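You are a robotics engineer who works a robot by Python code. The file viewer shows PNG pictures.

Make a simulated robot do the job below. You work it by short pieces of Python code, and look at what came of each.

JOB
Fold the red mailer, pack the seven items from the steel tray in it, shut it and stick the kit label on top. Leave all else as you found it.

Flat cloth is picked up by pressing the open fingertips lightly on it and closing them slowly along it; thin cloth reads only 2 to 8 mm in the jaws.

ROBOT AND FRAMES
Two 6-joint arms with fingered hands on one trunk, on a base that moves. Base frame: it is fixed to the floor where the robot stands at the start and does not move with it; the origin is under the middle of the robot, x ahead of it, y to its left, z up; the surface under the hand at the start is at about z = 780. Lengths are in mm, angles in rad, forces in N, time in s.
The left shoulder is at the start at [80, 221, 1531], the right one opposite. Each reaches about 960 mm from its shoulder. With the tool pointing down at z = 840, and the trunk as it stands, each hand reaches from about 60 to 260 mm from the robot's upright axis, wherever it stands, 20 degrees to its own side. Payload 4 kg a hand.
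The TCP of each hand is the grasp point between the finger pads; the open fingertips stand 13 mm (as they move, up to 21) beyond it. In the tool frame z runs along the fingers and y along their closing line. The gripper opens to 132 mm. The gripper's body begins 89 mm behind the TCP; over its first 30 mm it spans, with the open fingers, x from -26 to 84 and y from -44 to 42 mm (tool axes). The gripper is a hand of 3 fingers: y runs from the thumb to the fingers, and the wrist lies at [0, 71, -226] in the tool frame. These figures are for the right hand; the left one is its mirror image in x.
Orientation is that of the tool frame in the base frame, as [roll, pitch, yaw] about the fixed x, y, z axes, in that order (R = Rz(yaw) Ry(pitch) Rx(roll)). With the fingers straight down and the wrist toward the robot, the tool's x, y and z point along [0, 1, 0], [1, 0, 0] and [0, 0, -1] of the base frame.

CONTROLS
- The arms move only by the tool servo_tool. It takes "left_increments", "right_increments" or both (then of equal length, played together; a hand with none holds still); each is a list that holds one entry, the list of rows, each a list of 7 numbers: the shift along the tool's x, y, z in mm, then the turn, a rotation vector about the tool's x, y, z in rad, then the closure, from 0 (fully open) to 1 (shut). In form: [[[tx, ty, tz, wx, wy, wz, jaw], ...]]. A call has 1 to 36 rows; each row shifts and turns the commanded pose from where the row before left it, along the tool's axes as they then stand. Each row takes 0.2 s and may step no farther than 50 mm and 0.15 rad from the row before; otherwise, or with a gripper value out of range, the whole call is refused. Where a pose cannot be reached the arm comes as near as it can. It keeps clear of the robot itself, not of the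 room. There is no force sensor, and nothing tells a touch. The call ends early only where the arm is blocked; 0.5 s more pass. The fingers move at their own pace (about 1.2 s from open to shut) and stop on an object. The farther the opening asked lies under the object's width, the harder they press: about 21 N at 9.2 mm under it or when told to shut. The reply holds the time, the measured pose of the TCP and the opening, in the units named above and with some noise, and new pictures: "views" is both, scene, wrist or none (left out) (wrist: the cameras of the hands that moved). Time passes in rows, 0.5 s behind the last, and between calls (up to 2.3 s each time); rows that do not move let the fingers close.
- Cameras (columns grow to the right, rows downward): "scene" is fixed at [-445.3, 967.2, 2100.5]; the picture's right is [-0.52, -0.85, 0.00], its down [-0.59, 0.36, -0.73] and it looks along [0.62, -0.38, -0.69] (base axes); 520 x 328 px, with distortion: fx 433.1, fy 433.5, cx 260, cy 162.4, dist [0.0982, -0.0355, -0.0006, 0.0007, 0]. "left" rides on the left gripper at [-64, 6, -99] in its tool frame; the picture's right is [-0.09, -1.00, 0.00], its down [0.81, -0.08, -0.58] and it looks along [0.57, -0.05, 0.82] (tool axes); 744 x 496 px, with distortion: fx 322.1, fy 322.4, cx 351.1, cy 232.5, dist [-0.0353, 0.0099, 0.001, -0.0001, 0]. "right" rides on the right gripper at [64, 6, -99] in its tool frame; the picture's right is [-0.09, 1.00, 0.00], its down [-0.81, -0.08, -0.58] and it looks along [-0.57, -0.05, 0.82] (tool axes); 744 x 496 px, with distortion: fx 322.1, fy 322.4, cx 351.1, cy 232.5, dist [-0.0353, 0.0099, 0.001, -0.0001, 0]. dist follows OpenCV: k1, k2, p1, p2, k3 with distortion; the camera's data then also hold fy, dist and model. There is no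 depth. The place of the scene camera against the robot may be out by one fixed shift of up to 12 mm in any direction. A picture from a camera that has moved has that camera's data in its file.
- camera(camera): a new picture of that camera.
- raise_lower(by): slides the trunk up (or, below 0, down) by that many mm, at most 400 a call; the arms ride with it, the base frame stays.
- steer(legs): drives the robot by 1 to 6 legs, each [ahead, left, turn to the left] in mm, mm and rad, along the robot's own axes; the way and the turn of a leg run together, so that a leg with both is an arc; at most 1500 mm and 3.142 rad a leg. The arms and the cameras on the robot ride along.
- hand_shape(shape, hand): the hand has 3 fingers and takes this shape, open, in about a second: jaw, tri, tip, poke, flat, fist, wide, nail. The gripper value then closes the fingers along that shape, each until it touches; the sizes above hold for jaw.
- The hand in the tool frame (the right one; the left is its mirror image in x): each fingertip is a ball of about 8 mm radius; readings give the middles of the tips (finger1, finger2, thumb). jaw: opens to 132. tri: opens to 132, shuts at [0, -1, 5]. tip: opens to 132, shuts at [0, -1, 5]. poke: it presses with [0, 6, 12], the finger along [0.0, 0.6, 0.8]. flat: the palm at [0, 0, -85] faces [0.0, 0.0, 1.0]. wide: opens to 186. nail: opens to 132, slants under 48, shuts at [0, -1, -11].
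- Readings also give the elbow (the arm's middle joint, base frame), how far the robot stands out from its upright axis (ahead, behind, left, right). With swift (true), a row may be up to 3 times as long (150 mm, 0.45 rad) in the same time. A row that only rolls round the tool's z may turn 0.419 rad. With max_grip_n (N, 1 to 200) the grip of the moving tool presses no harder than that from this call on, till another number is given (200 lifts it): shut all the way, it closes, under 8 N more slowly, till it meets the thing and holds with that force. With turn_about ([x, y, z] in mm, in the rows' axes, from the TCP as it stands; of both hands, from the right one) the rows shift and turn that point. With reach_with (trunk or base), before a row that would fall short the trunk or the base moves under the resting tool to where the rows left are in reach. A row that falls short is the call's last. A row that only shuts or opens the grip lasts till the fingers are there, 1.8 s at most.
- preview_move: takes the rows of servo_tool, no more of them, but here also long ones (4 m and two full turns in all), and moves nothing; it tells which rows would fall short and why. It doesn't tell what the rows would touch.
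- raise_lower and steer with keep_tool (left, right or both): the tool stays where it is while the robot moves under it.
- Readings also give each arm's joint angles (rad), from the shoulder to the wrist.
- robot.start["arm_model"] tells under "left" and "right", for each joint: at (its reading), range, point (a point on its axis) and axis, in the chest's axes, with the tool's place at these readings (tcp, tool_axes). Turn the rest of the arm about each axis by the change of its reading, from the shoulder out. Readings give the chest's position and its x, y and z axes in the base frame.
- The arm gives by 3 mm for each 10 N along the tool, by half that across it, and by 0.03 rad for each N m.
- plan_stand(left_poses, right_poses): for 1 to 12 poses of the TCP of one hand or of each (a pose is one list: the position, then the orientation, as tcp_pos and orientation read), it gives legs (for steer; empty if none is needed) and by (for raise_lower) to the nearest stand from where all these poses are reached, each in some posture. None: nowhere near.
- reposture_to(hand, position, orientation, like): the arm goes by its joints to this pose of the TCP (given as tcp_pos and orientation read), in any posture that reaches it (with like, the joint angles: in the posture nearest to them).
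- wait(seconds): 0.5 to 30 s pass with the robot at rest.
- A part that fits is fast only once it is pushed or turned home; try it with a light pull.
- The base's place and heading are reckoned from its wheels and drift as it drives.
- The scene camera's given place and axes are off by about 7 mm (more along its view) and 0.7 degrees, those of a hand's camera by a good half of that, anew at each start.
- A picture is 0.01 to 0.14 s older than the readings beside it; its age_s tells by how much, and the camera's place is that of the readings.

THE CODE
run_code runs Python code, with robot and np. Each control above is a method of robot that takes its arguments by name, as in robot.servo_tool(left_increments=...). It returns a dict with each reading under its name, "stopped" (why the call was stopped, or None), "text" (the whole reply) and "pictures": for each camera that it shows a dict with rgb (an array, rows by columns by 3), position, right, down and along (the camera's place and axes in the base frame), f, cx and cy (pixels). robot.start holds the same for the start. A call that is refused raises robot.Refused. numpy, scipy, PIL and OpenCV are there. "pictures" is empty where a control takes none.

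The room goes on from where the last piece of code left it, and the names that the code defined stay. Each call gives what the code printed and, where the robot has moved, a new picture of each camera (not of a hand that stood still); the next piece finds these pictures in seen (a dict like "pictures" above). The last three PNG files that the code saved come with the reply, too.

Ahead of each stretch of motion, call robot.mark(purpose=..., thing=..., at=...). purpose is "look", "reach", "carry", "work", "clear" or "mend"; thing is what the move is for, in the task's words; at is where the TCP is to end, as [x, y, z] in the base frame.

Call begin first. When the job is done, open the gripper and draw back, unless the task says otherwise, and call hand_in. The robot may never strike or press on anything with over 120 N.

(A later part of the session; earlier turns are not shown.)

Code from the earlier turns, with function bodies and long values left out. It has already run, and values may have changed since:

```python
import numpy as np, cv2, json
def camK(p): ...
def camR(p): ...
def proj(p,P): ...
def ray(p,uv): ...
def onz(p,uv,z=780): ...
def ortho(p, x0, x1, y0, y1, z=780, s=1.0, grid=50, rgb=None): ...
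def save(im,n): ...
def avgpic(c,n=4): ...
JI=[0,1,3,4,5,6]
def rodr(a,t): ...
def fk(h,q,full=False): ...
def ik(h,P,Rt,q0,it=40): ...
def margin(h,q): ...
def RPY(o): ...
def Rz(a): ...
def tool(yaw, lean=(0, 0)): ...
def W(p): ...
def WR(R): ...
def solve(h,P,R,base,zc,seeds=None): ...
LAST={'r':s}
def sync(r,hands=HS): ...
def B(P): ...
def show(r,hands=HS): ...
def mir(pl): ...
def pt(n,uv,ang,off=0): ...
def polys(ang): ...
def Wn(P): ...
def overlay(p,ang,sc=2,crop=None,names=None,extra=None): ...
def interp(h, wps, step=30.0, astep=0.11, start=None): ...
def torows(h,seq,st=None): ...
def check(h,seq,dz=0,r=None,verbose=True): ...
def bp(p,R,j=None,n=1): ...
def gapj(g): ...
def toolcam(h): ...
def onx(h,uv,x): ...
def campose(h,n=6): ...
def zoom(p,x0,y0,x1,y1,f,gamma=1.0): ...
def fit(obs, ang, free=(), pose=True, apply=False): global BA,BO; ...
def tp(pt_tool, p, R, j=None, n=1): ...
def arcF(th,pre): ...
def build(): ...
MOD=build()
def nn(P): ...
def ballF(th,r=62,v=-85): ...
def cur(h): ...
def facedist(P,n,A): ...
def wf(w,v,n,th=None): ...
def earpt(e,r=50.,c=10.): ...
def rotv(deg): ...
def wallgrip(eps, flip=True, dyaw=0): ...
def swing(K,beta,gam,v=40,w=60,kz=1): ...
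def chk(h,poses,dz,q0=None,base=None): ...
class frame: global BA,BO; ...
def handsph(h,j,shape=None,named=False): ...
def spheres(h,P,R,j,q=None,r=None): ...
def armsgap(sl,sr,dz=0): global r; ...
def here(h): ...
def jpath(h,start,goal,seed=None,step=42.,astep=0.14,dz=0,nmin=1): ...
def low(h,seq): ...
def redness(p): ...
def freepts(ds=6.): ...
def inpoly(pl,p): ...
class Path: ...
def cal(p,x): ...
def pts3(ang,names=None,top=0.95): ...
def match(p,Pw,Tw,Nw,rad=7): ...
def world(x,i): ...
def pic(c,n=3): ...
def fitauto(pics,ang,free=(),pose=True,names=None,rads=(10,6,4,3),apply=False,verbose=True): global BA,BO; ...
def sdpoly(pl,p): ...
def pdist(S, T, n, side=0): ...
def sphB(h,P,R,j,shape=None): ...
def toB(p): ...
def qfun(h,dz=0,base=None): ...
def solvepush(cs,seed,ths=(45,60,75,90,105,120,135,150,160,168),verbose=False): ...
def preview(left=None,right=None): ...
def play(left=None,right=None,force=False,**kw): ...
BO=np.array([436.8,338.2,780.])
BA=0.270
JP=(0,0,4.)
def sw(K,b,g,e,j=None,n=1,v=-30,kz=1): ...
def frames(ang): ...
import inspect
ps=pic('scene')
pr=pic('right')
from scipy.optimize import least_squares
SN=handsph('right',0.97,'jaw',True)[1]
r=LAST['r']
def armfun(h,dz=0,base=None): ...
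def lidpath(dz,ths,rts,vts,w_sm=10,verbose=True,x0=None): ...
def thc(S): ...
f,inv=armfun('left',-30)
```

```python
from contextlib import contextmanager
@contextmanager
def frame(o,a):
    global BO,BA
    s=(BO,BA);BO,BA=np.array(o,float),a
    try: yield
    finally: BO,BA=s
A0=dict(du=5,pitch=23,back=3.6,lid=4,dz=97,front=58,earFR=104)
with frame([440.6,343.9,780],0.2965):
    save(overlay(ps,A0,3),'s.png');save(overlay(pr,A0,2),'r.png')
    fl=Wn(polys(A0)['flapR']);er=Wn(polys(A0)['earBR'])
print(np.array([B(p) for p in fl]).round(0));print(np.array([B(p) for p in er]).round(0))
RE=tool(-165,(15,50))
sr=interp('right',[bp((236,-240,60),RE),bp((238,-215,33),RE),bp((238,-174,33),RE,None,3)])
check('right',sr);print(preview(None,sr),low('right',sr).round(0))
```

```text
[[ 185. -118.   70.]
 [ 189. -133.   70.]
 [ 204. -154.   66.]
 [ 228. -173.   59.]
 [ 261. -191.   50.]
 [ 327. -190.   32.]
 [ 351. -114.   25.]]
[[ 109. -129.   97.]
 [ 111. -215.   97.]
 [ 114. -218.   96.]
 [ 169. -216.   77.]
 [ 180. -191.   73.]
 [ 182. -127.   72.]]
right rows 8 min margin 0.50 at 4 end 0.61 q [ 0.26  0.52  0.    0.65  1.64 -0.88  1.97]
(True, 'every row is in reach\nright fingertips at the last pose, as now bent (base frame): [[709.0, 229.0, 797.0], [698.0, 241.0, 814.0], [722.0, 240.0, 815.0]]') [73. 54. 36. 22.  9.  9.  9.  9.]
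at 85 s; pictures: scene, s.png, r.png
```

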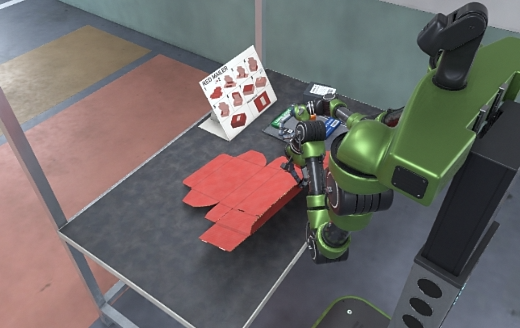

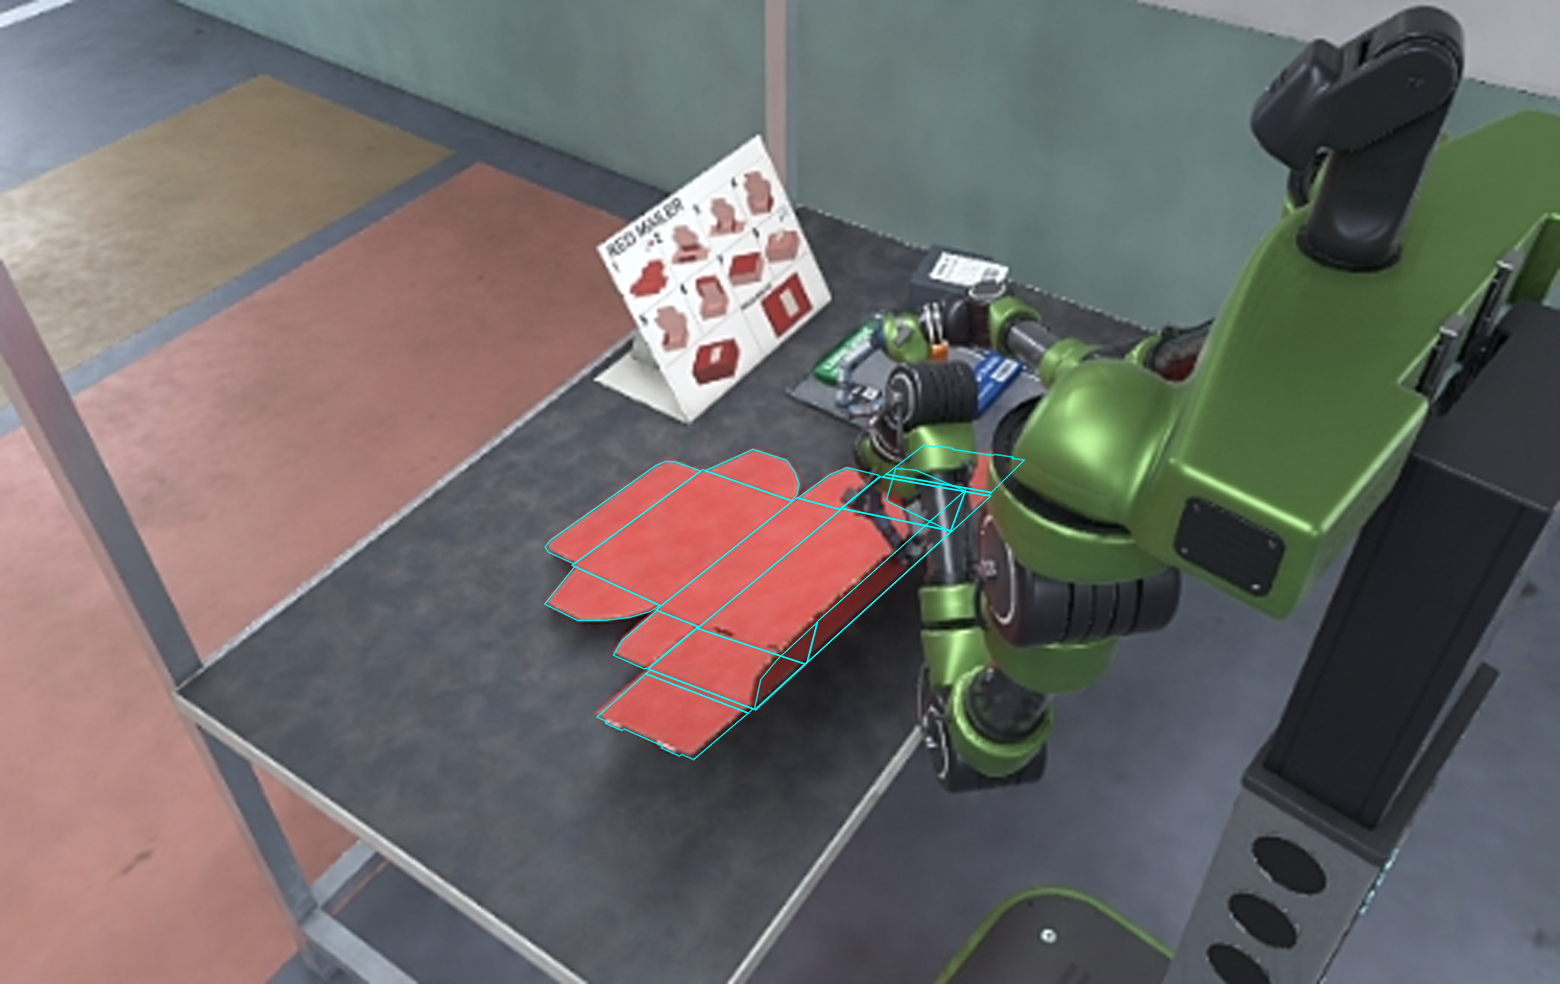

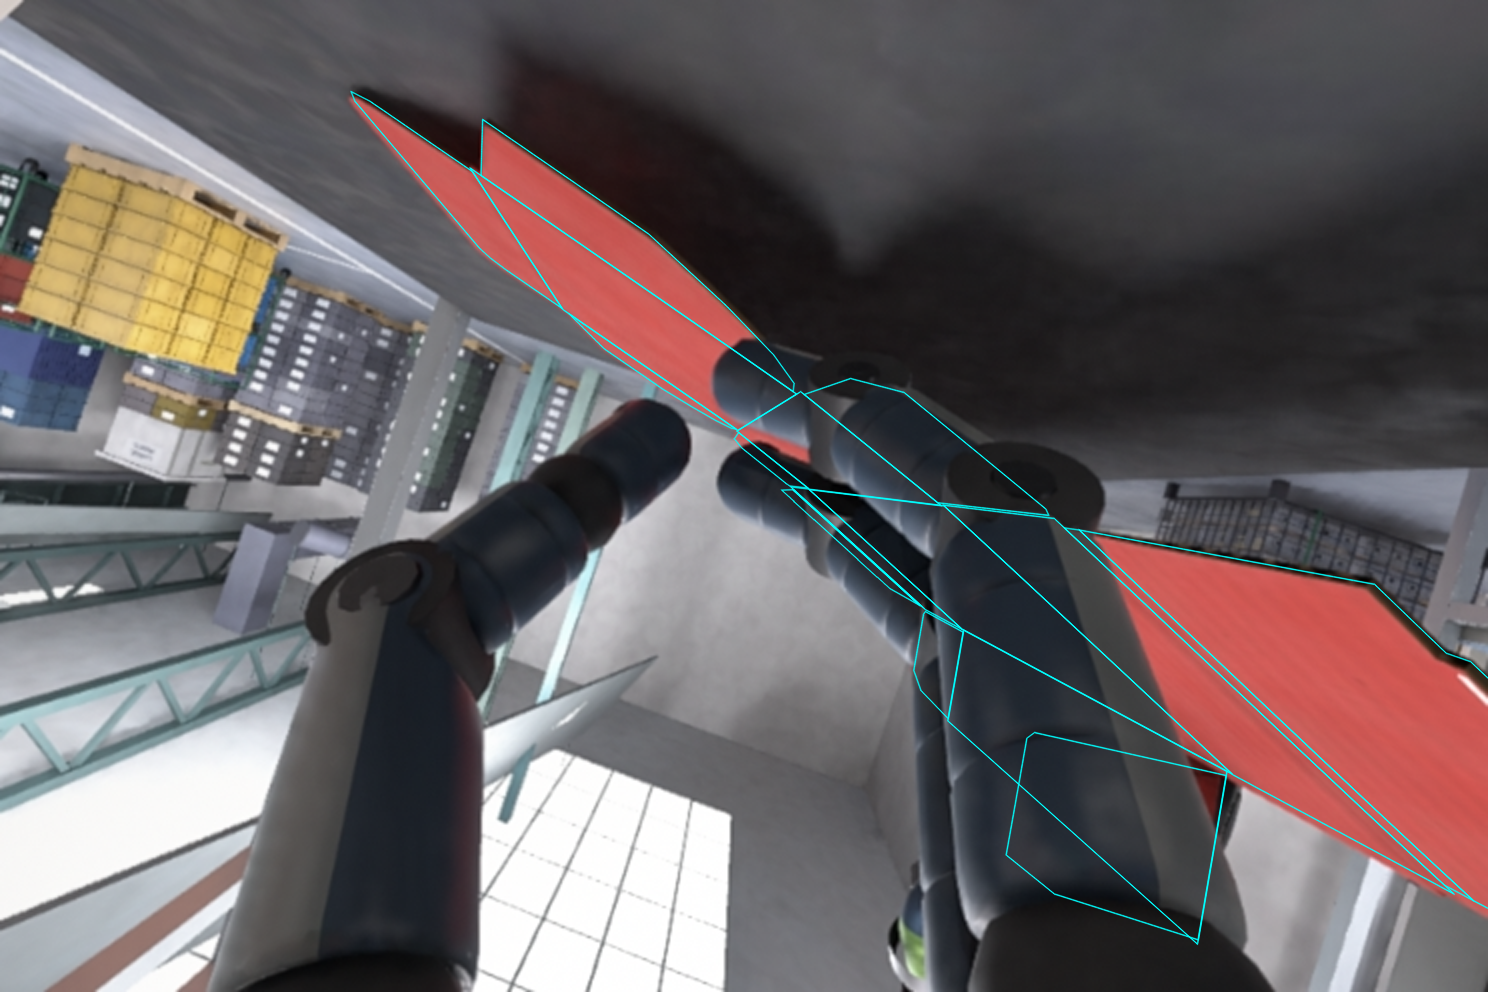

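```python
def Tin(A,o,a):
    # panel frames of a box at (o,a), given in the current box frame
    T=frames(A);Rr=Rz(a-BA);t0=B(o);return {n:(Rr@R,Rr@t+t0) for n,(R,t) in T.items()}
T0=Tin(A0,[440.6,343.9,780],0.2965)
f,inv=armfun('right',0)
x0=inv(np.array([238,-200,33.]),RE,r['right_joint angles'])[0][JI]
for ut in (235,250,265):
  for j in (0.97,):
    prev=x0
    for vt in (-200,-185,-170,-160,-150):
        def res(x):
            P,R,q,FA=f(x);S=sphB('right',P,R,j,'jaw');m=margin('right',q);m[2]=min(m[2],q[3]-0.3)
            o=[[(P[0]-ut)*.3,(P[1]-vt)*1.0]]+[np.minimum(0,pdist(S,T0,n,-1)-1)*2 for n in('flapR','lid','earBR')]+[np.minimum(0,S[:,2]-S[:,3]-np.where(S[:,1]<-350,60,6))*2,np.minimum(0,m-0.2)*100,(x-prev)*3]
            return np.concatenate(o)
        so=least_squares(res,prev,max_nfev=80);prev=so.x;P,R,q,FA=f(prev);S=sphB('right',P,R,j,'jaw')
        print(ut,vt,P.round(0),'z',R[:,2].round(2),'y',R[:,1].round(2),'cost %.0f'%so.cost,'q',prev.round(2),'fl %.0f'%pdist(S,T0,'flapR',-1).min())
```

```text
235 -200 [ 235. -200.   30.] z [ 0.22  0.76 -0.61] y [-0.91 -0.06 -0.41] cost 0 q [ 0.31  0.55  0.58  1.63 -0.93  1.94] fl 7
235 -185 [ 235. -185.   30.] z [ 0.24  0.83 -0.5 ] y [-0.95  0.11 -0.28] cost 0 q [ 0.29  0.55  0.52  1.72 -0.86  2.09] fl 1
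235 -170 [ 223. -174.   30.] z [ 0.25  0.84 -0.48] y [-0.95  0.11 -0.31] cost 17 q [ 0.28  0.49  0.6   1.75 -0.87  2.08] fl 0
235 -160 [ 206. -164.   29.] z [ 0.19  0.86 -0.48] y [-0.95  0.04 -0.31] cost 51 q [ 0.28  0.47  0.63  1.71 -0.93  2.1 ] fl 0
235 -150 [ 196. -159.   30.] z [ 0.14  0.87 -0.48] y [-0.95 -0.02 -0.31] cost 119 q [ 0.28  0.48  0.62  1.68 -0.99  2.1 ] fl 0
250 -200 [ 250. -200.   35.] z [ 0.25  0.73 -0.63] y [-0.91 -0.06 -0.42] cost 0 q [ 0.29  0.57  0.58  1.63 -0.89  1.93] fl 1
250 -185 [ 250. -185.   29.] z [ 0.27  0.83 -0.49] y [-0.96  0.21 -0.18] cost 1 q [ 0.27  0.57  0.5   1.71 -0.76  2.21] fl 1
250 -170 [ 246. -170.   27.] z [ 0.16  0.85 -0.51] y [-0.97  0.24  0.09] cost 2 q [ 0.24  0.61  0.5   1.38 -0.71  2.68] fl 1
250 -160 [ 237. -161.   25.] z [ 0.1   0.86 -0.5 ] y [-0.96  0.22  0.18] cost 10 q [ 0.23  0.62  0.5   1.27 -0.74  2.81] fl 0
250 -150 [ 235. -156.   25.] z [ 0.09  0.86 -0.5 ] y [-0.96  0.21  0.2 ] cost 48 q [ 0.22  0.62  0.49  1.26 -0.74  2.83] fl -1
265 -200 [ 265. -200.   63.] z [ 0.26  0.75 -0.61] y [-0.88 -0.07 -0.46] cost 0 q [ 0.29  0.59  0.6   1.64 -0.92  1.94] fl 1
265 -185 [ 264. -196.   63.] z [ 0.25  0.75 -0.61] y [-0.88 -0.08 -0.46] cost 67 q [ 0.29  0.59  0.6   1.64 -0.92  1.94] fl 0
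265 -170 [ 264. -196.   63.] z [ 0.25  0.75 -0.61] y [-0.88 -0.08 -0.46] cost 351 q [ 0.29  0.59  0.6   1.64 -0.92  1.94] fl 0
265 -160 [ 264. -196.   63.] z [ 0.25  0.75 -0.61] y [-0.88 -0.08 -0.46] cost 665 q [ 0.29  0.59  0.6   1.64 -0.92  1.94] fl 0
265 -150 [ 264. -196.   63.] z [ 0.25  0.75 -0.61] y [-0.88 -0.08 -0.46] cost 1079 q [ 0.29  0.59  0.6   1.64 -0.92  1.94] fl 0
at 85 s; pictures: none, as the robot has not moved
```

```python
def zy(z,y):
    z=np.array(z,float);z/=np.linalg.norm(z);y=np.array(y,float);y-=z*(y@z);y/=np.linalg.norm(y);return np.c_[np.cross(y,z),y,z]
RE=zy((0.18,0.84,-0.52),(-0.97,0.23,0.03))
sr=interp('right',[bp((240,-240,58),RE),bp((246,-205,30),RE),bp((247,-171,28.5),RE,None,3),bp((249,-166,52),RE,None,2)])
m=check('right',sr);print(m.round(2),low('right',sr).round(0))
print([round(pdist(sphB('right',*toB(p)),T0,'flapR',-1).min()) for p in sr],[round(pdist(sphB('right',*toB(p)),T0,'earBR',0).min()) for p in sr])
robot.mark(purpose='reach',thing='lid flap of the red mailer',at=sr[-1][0].tolist())
r=play(None,sr)
```

```text
right rows 13 min margin 0.20 at 12 end 0.20 q [ 0.23  0.52  0.    0.74  1.27 -0.72  2.81]
[0.68 0.63 0.55 0.46 0.36 0.26 0.33 0.44 0.42 0.4  0.38 0.28 0.2 ] [83. 73. 64. 55. 46. 36. 22.  8.  8.  7.  7. 19. 30.]
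[92, 80, 69, 58, 47, 37, 18, 11, 7, 4, -3, -9, -20] [68, 61, 55, 48, 43, 38, 26, 22, 18, 14, 12, 10, 10]
right rows 13 min margin 0.20 at 12 end 0.20 q [ 0.23  0.52  0.    0.74  1.27 -0.72  2.81]
t 88.2 stopped None chest [-6.4, 197.4, 1398.8] base [-11.1, 193.4, 0.304]
right box [ 248.3 -166.9   51.6] err [-0.7 -0.9 -0.4] rerr [-0.     0.002 -0.001] gap 3.7 marg [1.63 1.65 0.75 1.61 1.27 0.18]
   tips tool [[11.4, 11.1, 6.3], [-11.9, 9.8, 4.3], [0.5, -11.2, 4.0]] box [[236.9, -164.7, 39.0], [241.3, -155.1, 59.9], [259.8, -166.3, 48.7]]
at 88 s; pictures: scene, right
```

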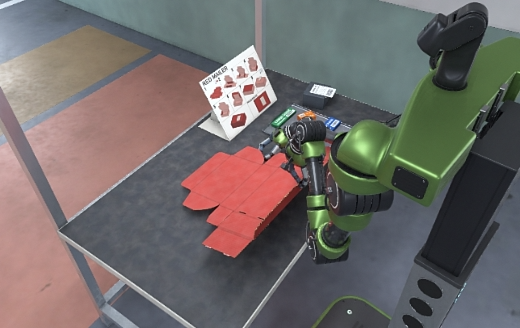

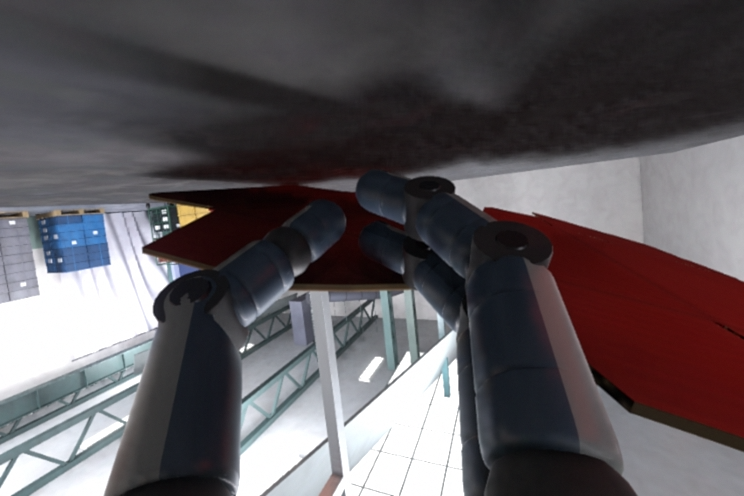

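```python
ps=pic('scene');pr=pic('right');pl=pic('left')
with frame([440.6,343.9,780],0.2965):
    A1=fitauto([ps,pl],dict(A0,pitch=21,dz=103,roll=-2),free=('pitch','dz','roll','back','lid','flapR'),apply=True);o1,a1=BO.copy(),BA
    save(overlay(ps,A1,3),'s.png');save(overlay(pr,A1,2),'r.png');save(overlay(pl,A1,2),'l.png')
    fl=Wn(polys(A1)['flapR']);bs=Wn(polys(A1)['base'])
print(np.array([B(p) for p in fl]).round(0));print(np.array([B(p) for p in bs]).round(0))
```

```text
fit BO [440.4 344.1 780. ] BA 0.3356 {'pitch': 22.0, 'dz': 99.2, 'roll': -3.2, 'back': 4.2, 'lid': 3.0, 'flapR': 3.1} n [205, 54] med 0.32
[[ 191. -112.   82.]
 [ 195. -127.   83.]
 [ 211. -147.   81.]
 [ 237. -165.   77.]
 [ 271. -183.   70.]
 [ 337. -179.   53.]
 [ 357. -104.   38.]]
[[ -60. -135.  178.]
 [ 112. -128.  108.]
 [  94.  150.   92.]
 [ -79.  143.  162.]]
at 88 s; pictures: s.png, r.png, l.png
```

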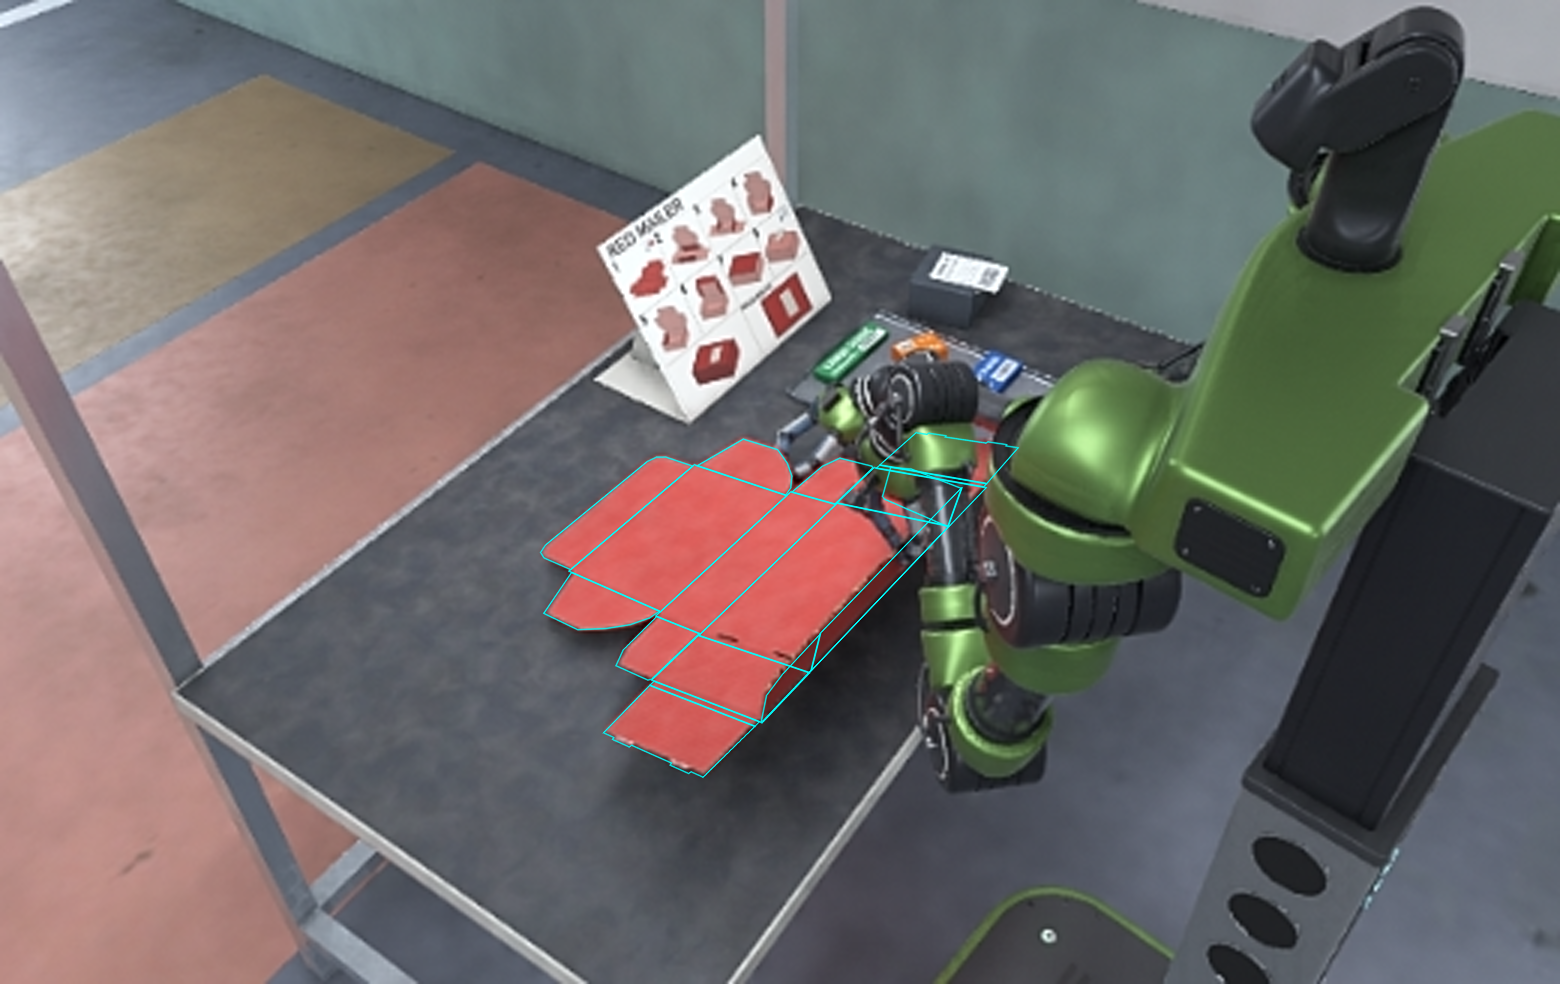

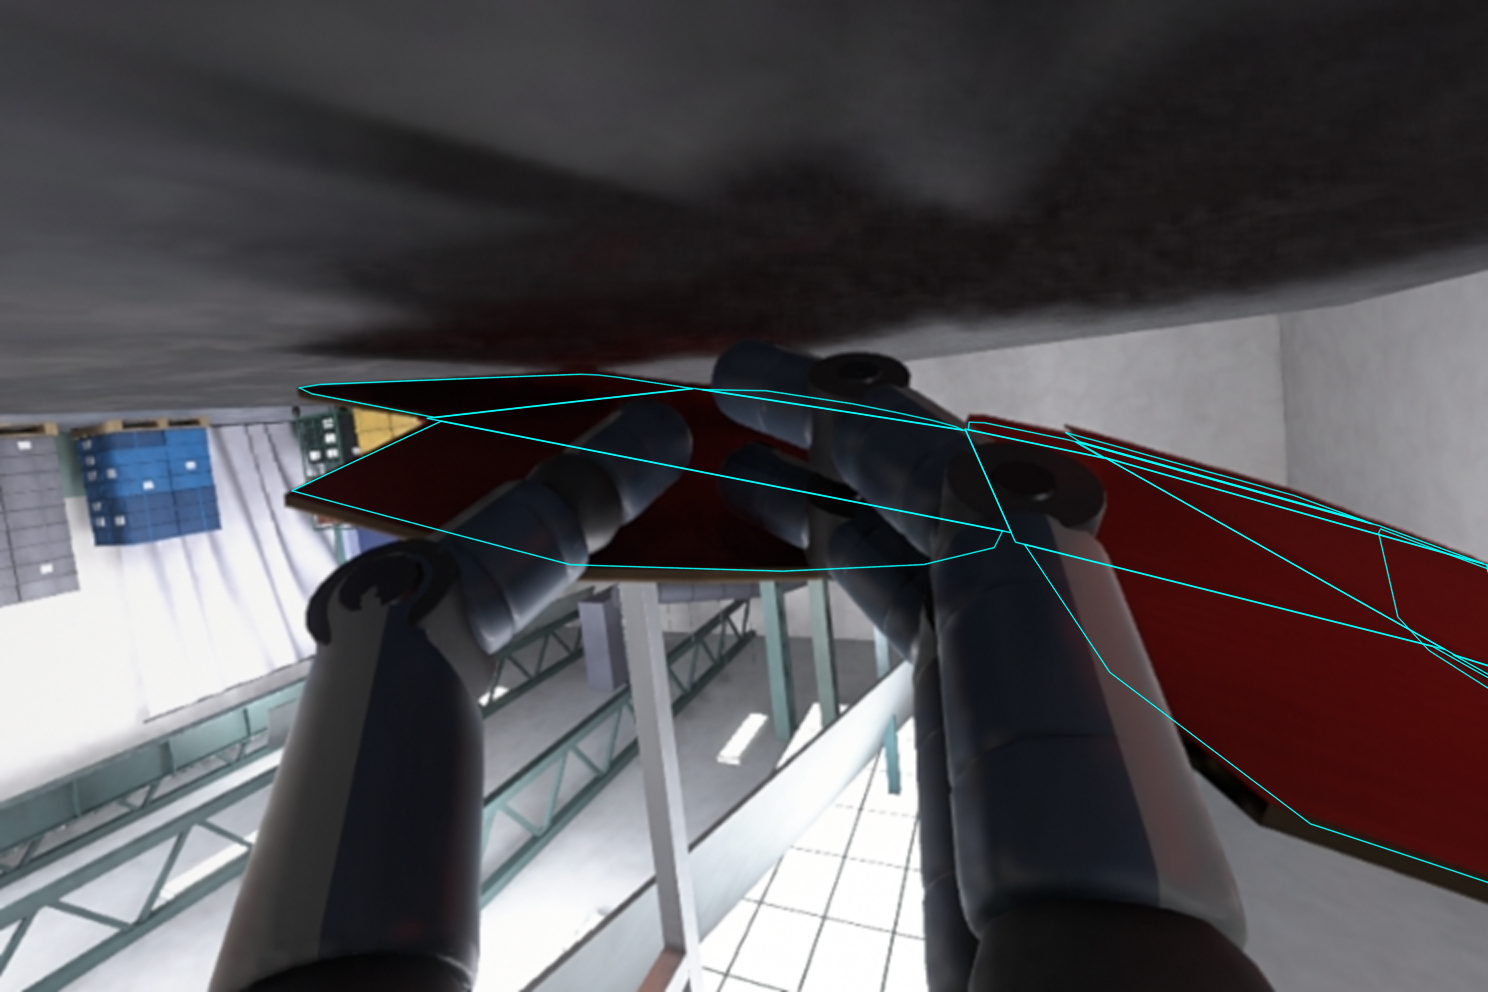

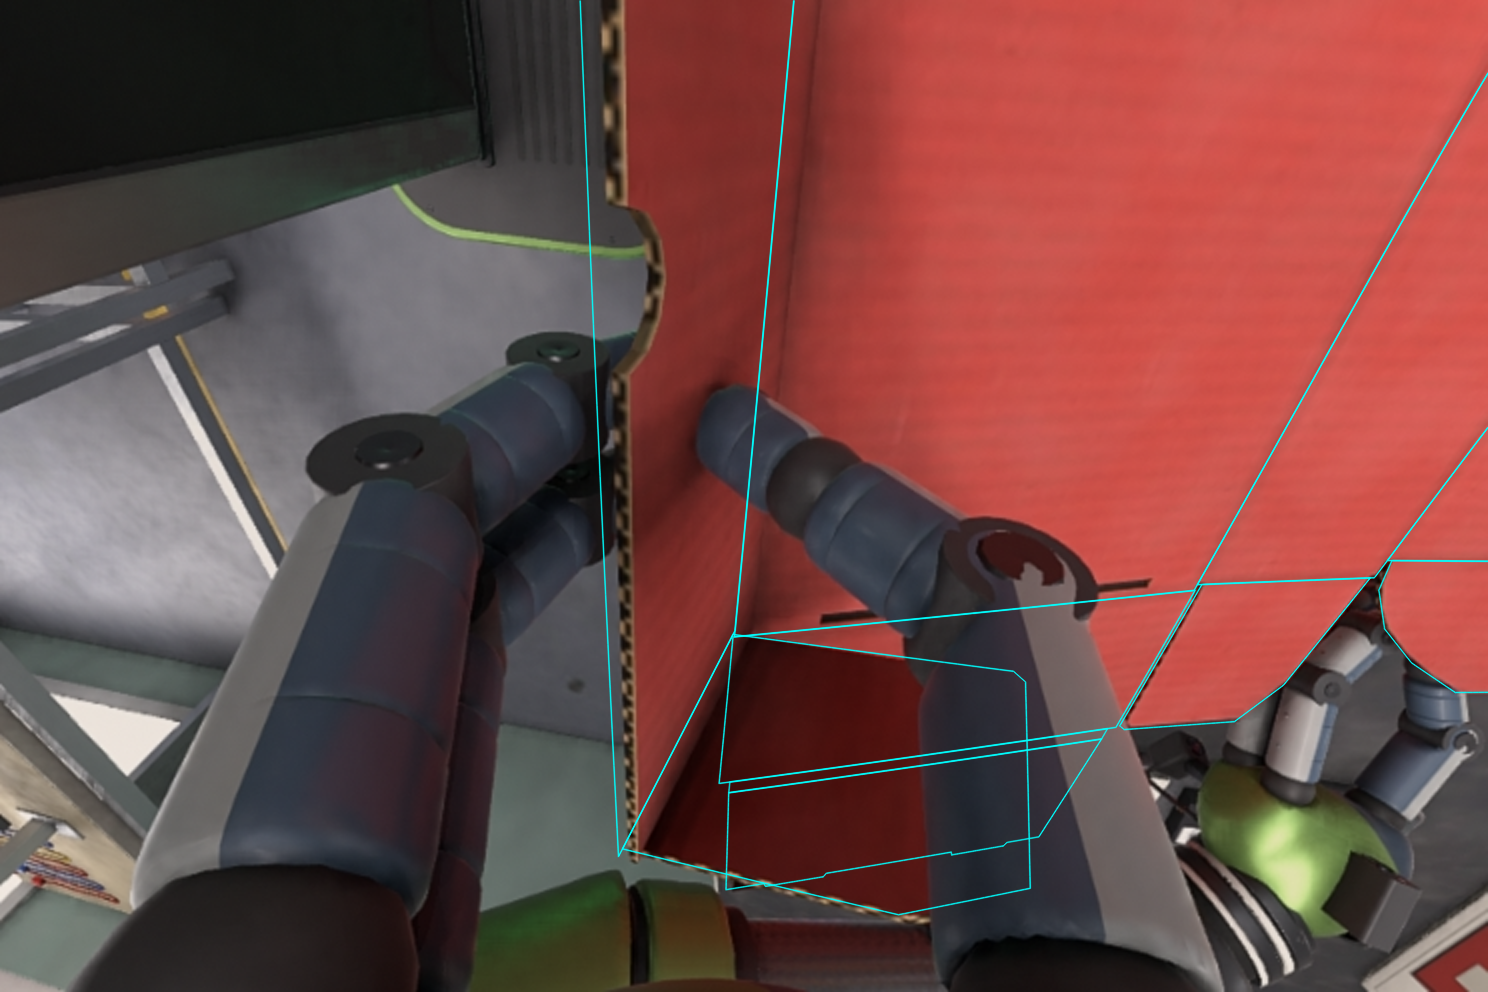

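```python
RE2=zy((0.17,0.88,-0.44),(-0.96,0.1,-0.17))
sr=interp('right',[bp((250,-154,60),RE2,None,5)])
sl=interp('left',[tp(JP,(-104,-30,133),wallgrip(99),None,5)])
check('right',sr);check('left',sl)
for h,s in(('right',sr),):
    print([ (c[0].round(2),c[2].round(2)) for c in chk(h,s,-80)][-1])
print(armsgap(sl,sr).round(0))
robot.mark(purpose='carry',thing='red mailer',at=sl[-1][0].tolist())
r=play(sl,sr)
ps=pic('scene');pr=pic('right');pl=pic('left')
save(cv2.resize(ps['rgb'],None,fx=3,fy=3,interpolation=cv2.INTER_CUBIC),'s.png')
```

```text
right rows 5 min margin 0.30 at 0 end 0.45 q [ 0.24  0.62  0.    0.48  1.67 -0.86  2.27]
left rows 5 min margin 0.14 at 0 end 0.37 q [-0.77 -0.02  0.    2.08 -0.35 -1.64 -2.5 ]
(np.float64(0.24), array([ 0.24,  0.46,  0.  ,  1.01,  1.36, -0.88,  2.76]))
[163. 152. 143. 136. 133.]
left rows 5 min margin 0.14 at 0 end 0.37 q [-0.77 -0.02  0.    2.08 -0.35 -1.64 -2.5 ]
right rows 5 min margin 0.30 at 0 end 0.45 q [ 0.24  0.62  0.    0.48  1.67 -0.86  2.27]
t 90.7 stopped None chest [-6.5, 197.5, 1398.8] base [-11.1, 193.4, 0.304]
left box [-104.1  -29.3  137.2] err [-0.7  0.7  0.2] rerr [ 0.001 -0.003  0.004] gap 0.0 marg [1.09 1.12 0.47 2.5  0.37 0.51]
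   tips tool [[-12.1, 9.0, 4.9], [11.6, 6.7, 5.2], [0.2, -7.3, 3.0]] box [[-113.8, -17.2, 133.7], [-111.5, -40.9, 133.1], [-97.3, -29.5, 133.1]]
right box [ 249.3 -154.4   59.6] err [-0.7 -0.4 -0.4] rerr [ 0.005 -0.003  0.001] gap 2.8 marg [1.62 1.57 0.5  1.2  1.15 0.7 ]
   tips tool [[11.4, 11.1, 6.3], [-11.9, 9.8, 4.3], [0.5, -11.2, 4.0]] box [[240.7, -152.9, 44.8], [239.1, -144.1, 66.5], [261.0, -152.2, 59.4]]
at 91 s; pictures: scene, right, left, s.png
```

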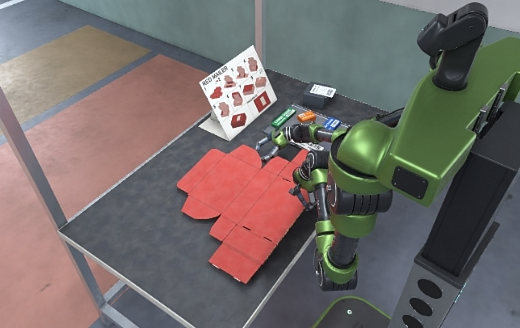

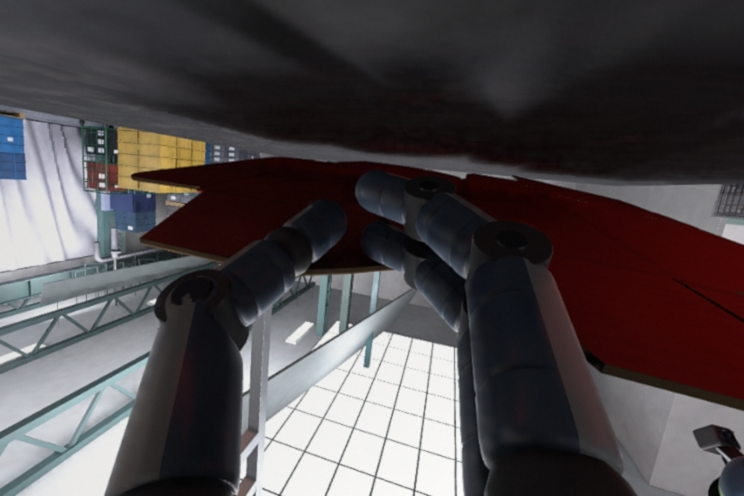

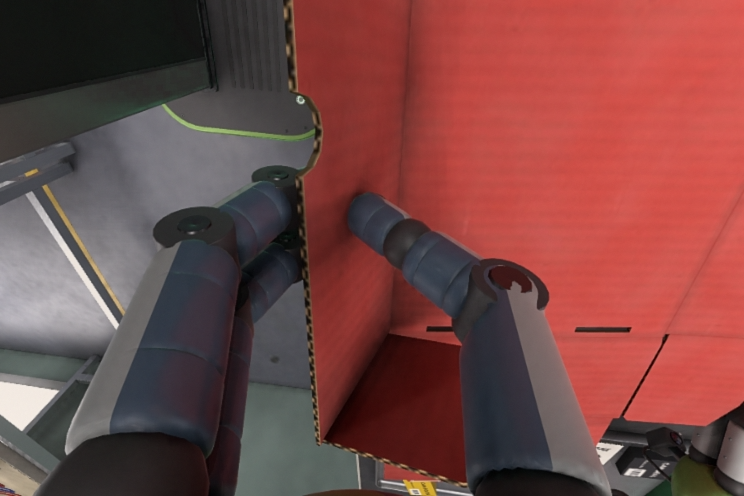

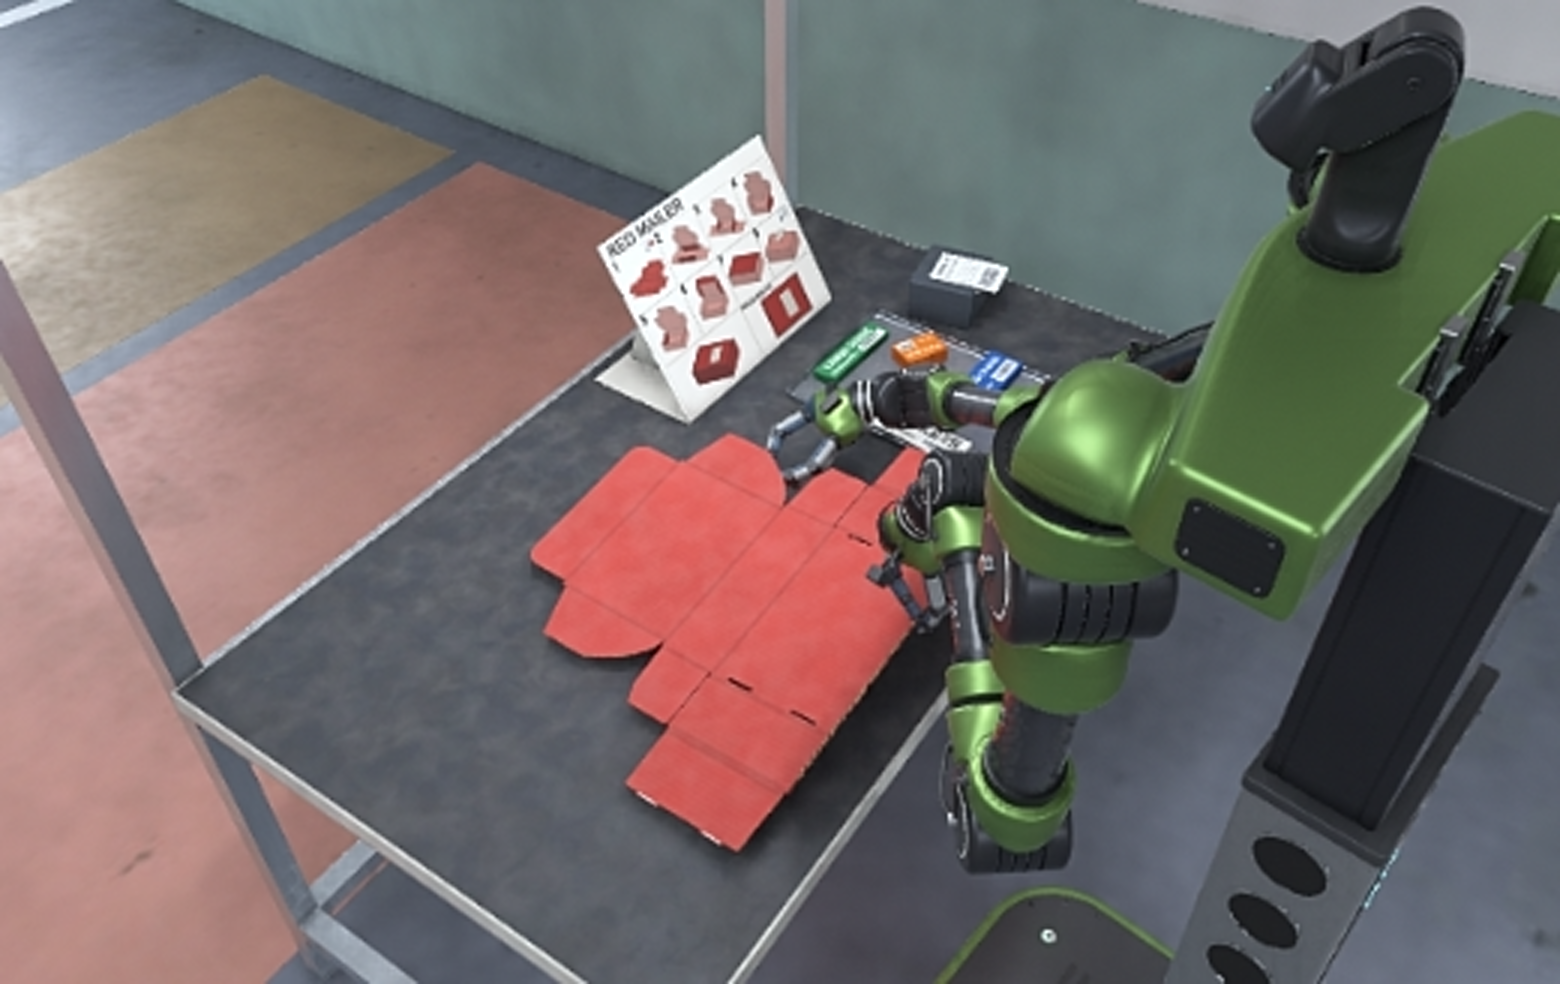

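```python
def S3(c,r_): return ((c+0.5)/3-0.5,(r_+0.5)/3-0.5)
with frame(o1,0.40):
    obs=[(ps,'inL',(-85,311.5),S3(738,851)),(ps,'inL',(85,311.5),S3(627,784)),(ps,'flapL',(321.5,202.5),S3(543,631)),(ps,'flapL',(253.5,202.5),S3(583,657)),
     (ps,'flapR',(321.5,-202.5),S3(729,433)),(ps,'flapR',(253.5,-202.5),S3(769,451)),(ps,'lid',(354.5,-127.5),S3(680,461)),(ps,'lid',(354.5,127.5),S3(563,583)),(ps,'lid',(174.5,127.5),S3(663,643)),(ps,'base',(50,133.3),S3(740,684)),(ps,'base',(-50,133.3),S3(803,717)),(ps,'base',(50,-133.3),S3(860,540)),
     (pl,'base',(50,-133.3),(602,329)),(pl,'base',(-93,-136.5),(390,333)),(pl,'front',(-174.5,-136.5),(318,443)),(pl,'base',(93,-139.5),(666,335))]
    A2=fit(obs,dict(A1,pitch=5,dz=70,roll=-10,du=0,front=75),free=('pitch','dz','roll','back','lid','front'),apply=True)
    A2=fitauto([ps,pl,pr],A2,free=('pitch','dz','roll','back','lid','flapR','front'),apply=True,rads=(6,4,3));o2,a2=BO.copy(),BA
    save(overlay(ps,A2,3),'s.png');save(overlay(pr,A2,2),'r.png');save(overlay(pl,A2,2),'l.png')
    PL={n:Wn(p) for n,p in polys(A2).items()}
for n in('flapR','base','inL','flapL','tuck'):print(n,np.array([B(p) for p in PL[n]]).round(0).tolist())
```

```text
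BO [436.6 342.4 780. ] BA 0.3942 {'pitch': np.float64(8.3), 'dz': np.float64(49.7), 'roll': np.float64(-7.6), 'back': np.float64(1.5), 'lid': np.float64(6.4), 'front': np.float64(60.7)} res [-0.3 -0.1 -0.9  0.1 -0.7  0.7 -0.9 -0.1 -0.4  0.6 -1.2  0.6 -0.5 -0.2 -0.8 -0.3  0.7 -0.  -0.6  0.3  0.2  0.3 -0.9 -0.1  1.7 -0.  -1.1  0.9  0.2 -0.4 -3.1  0.5]
fit BO [433.2 344.1 780. ] BA 0.3918 {'pitch': 7.6, 'dz': 51.6, 'roll': -8.2, 'back': 4.0, 'lid': 1.8, 'flapR': 4.2, 'front': 64.9} n [220, 61, 163] med 0.22
flapR [[189.0, -98.0, 66.0], [193.0, -112.0, 69.0], [211.0, -131.0, 73.0], [238.0, -147.0, 76.0], [274.0, -162.0, 79.0], [342.0, -154.0, 77.0], [359.0, -78.0, 60.0]]
base [[-76.0, -138.0, 97.0], [107.0, -119.0, 72.0], [74.0, 155.0, 33.0], [-110.0, 136.0, 57.0]]
inL [[-117.0, 226.0, 44.0], [59.0, 244.0, 20.0], [45.0, 323.0, 9.0], [26.0, 321.0, 12.0], [25.0, 324.0, 12.0], [-5.0, 321.0, 15.0], [-5.0, 318.0, 16.0], [-72.0, 311.0, 25.0], [-74.0, 314.0, 25.0], [-103.0, 311.0, 29.0], [-104.0, 308.0, 29.0], [-123.0, 306.0, 32.0]]
flapL [[158.0, 153.0, 29.0], [159.0, 168.0, 27.0], [171.0, 190.0, 24.0], [194.0, 213.0, 20.0], [225.0, 235.0, 16.0], [293.0, 243.0, 14.0], [329.0, 173.0, 24.0]]
tuck [[365.0, -74.0, 59.0], [335.0, 170.0, 24.0], [392.0, 177.0, 22.0], [406.0, 172.0, 23.0], [414.0, 159.0, 24.0], [439.0, -45.0, 54.0], [435.0, -60.0, 56.0], [421.0, -67.0, 57.0]]
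at 91 s; pictures: s.png, r.png, l.png
```

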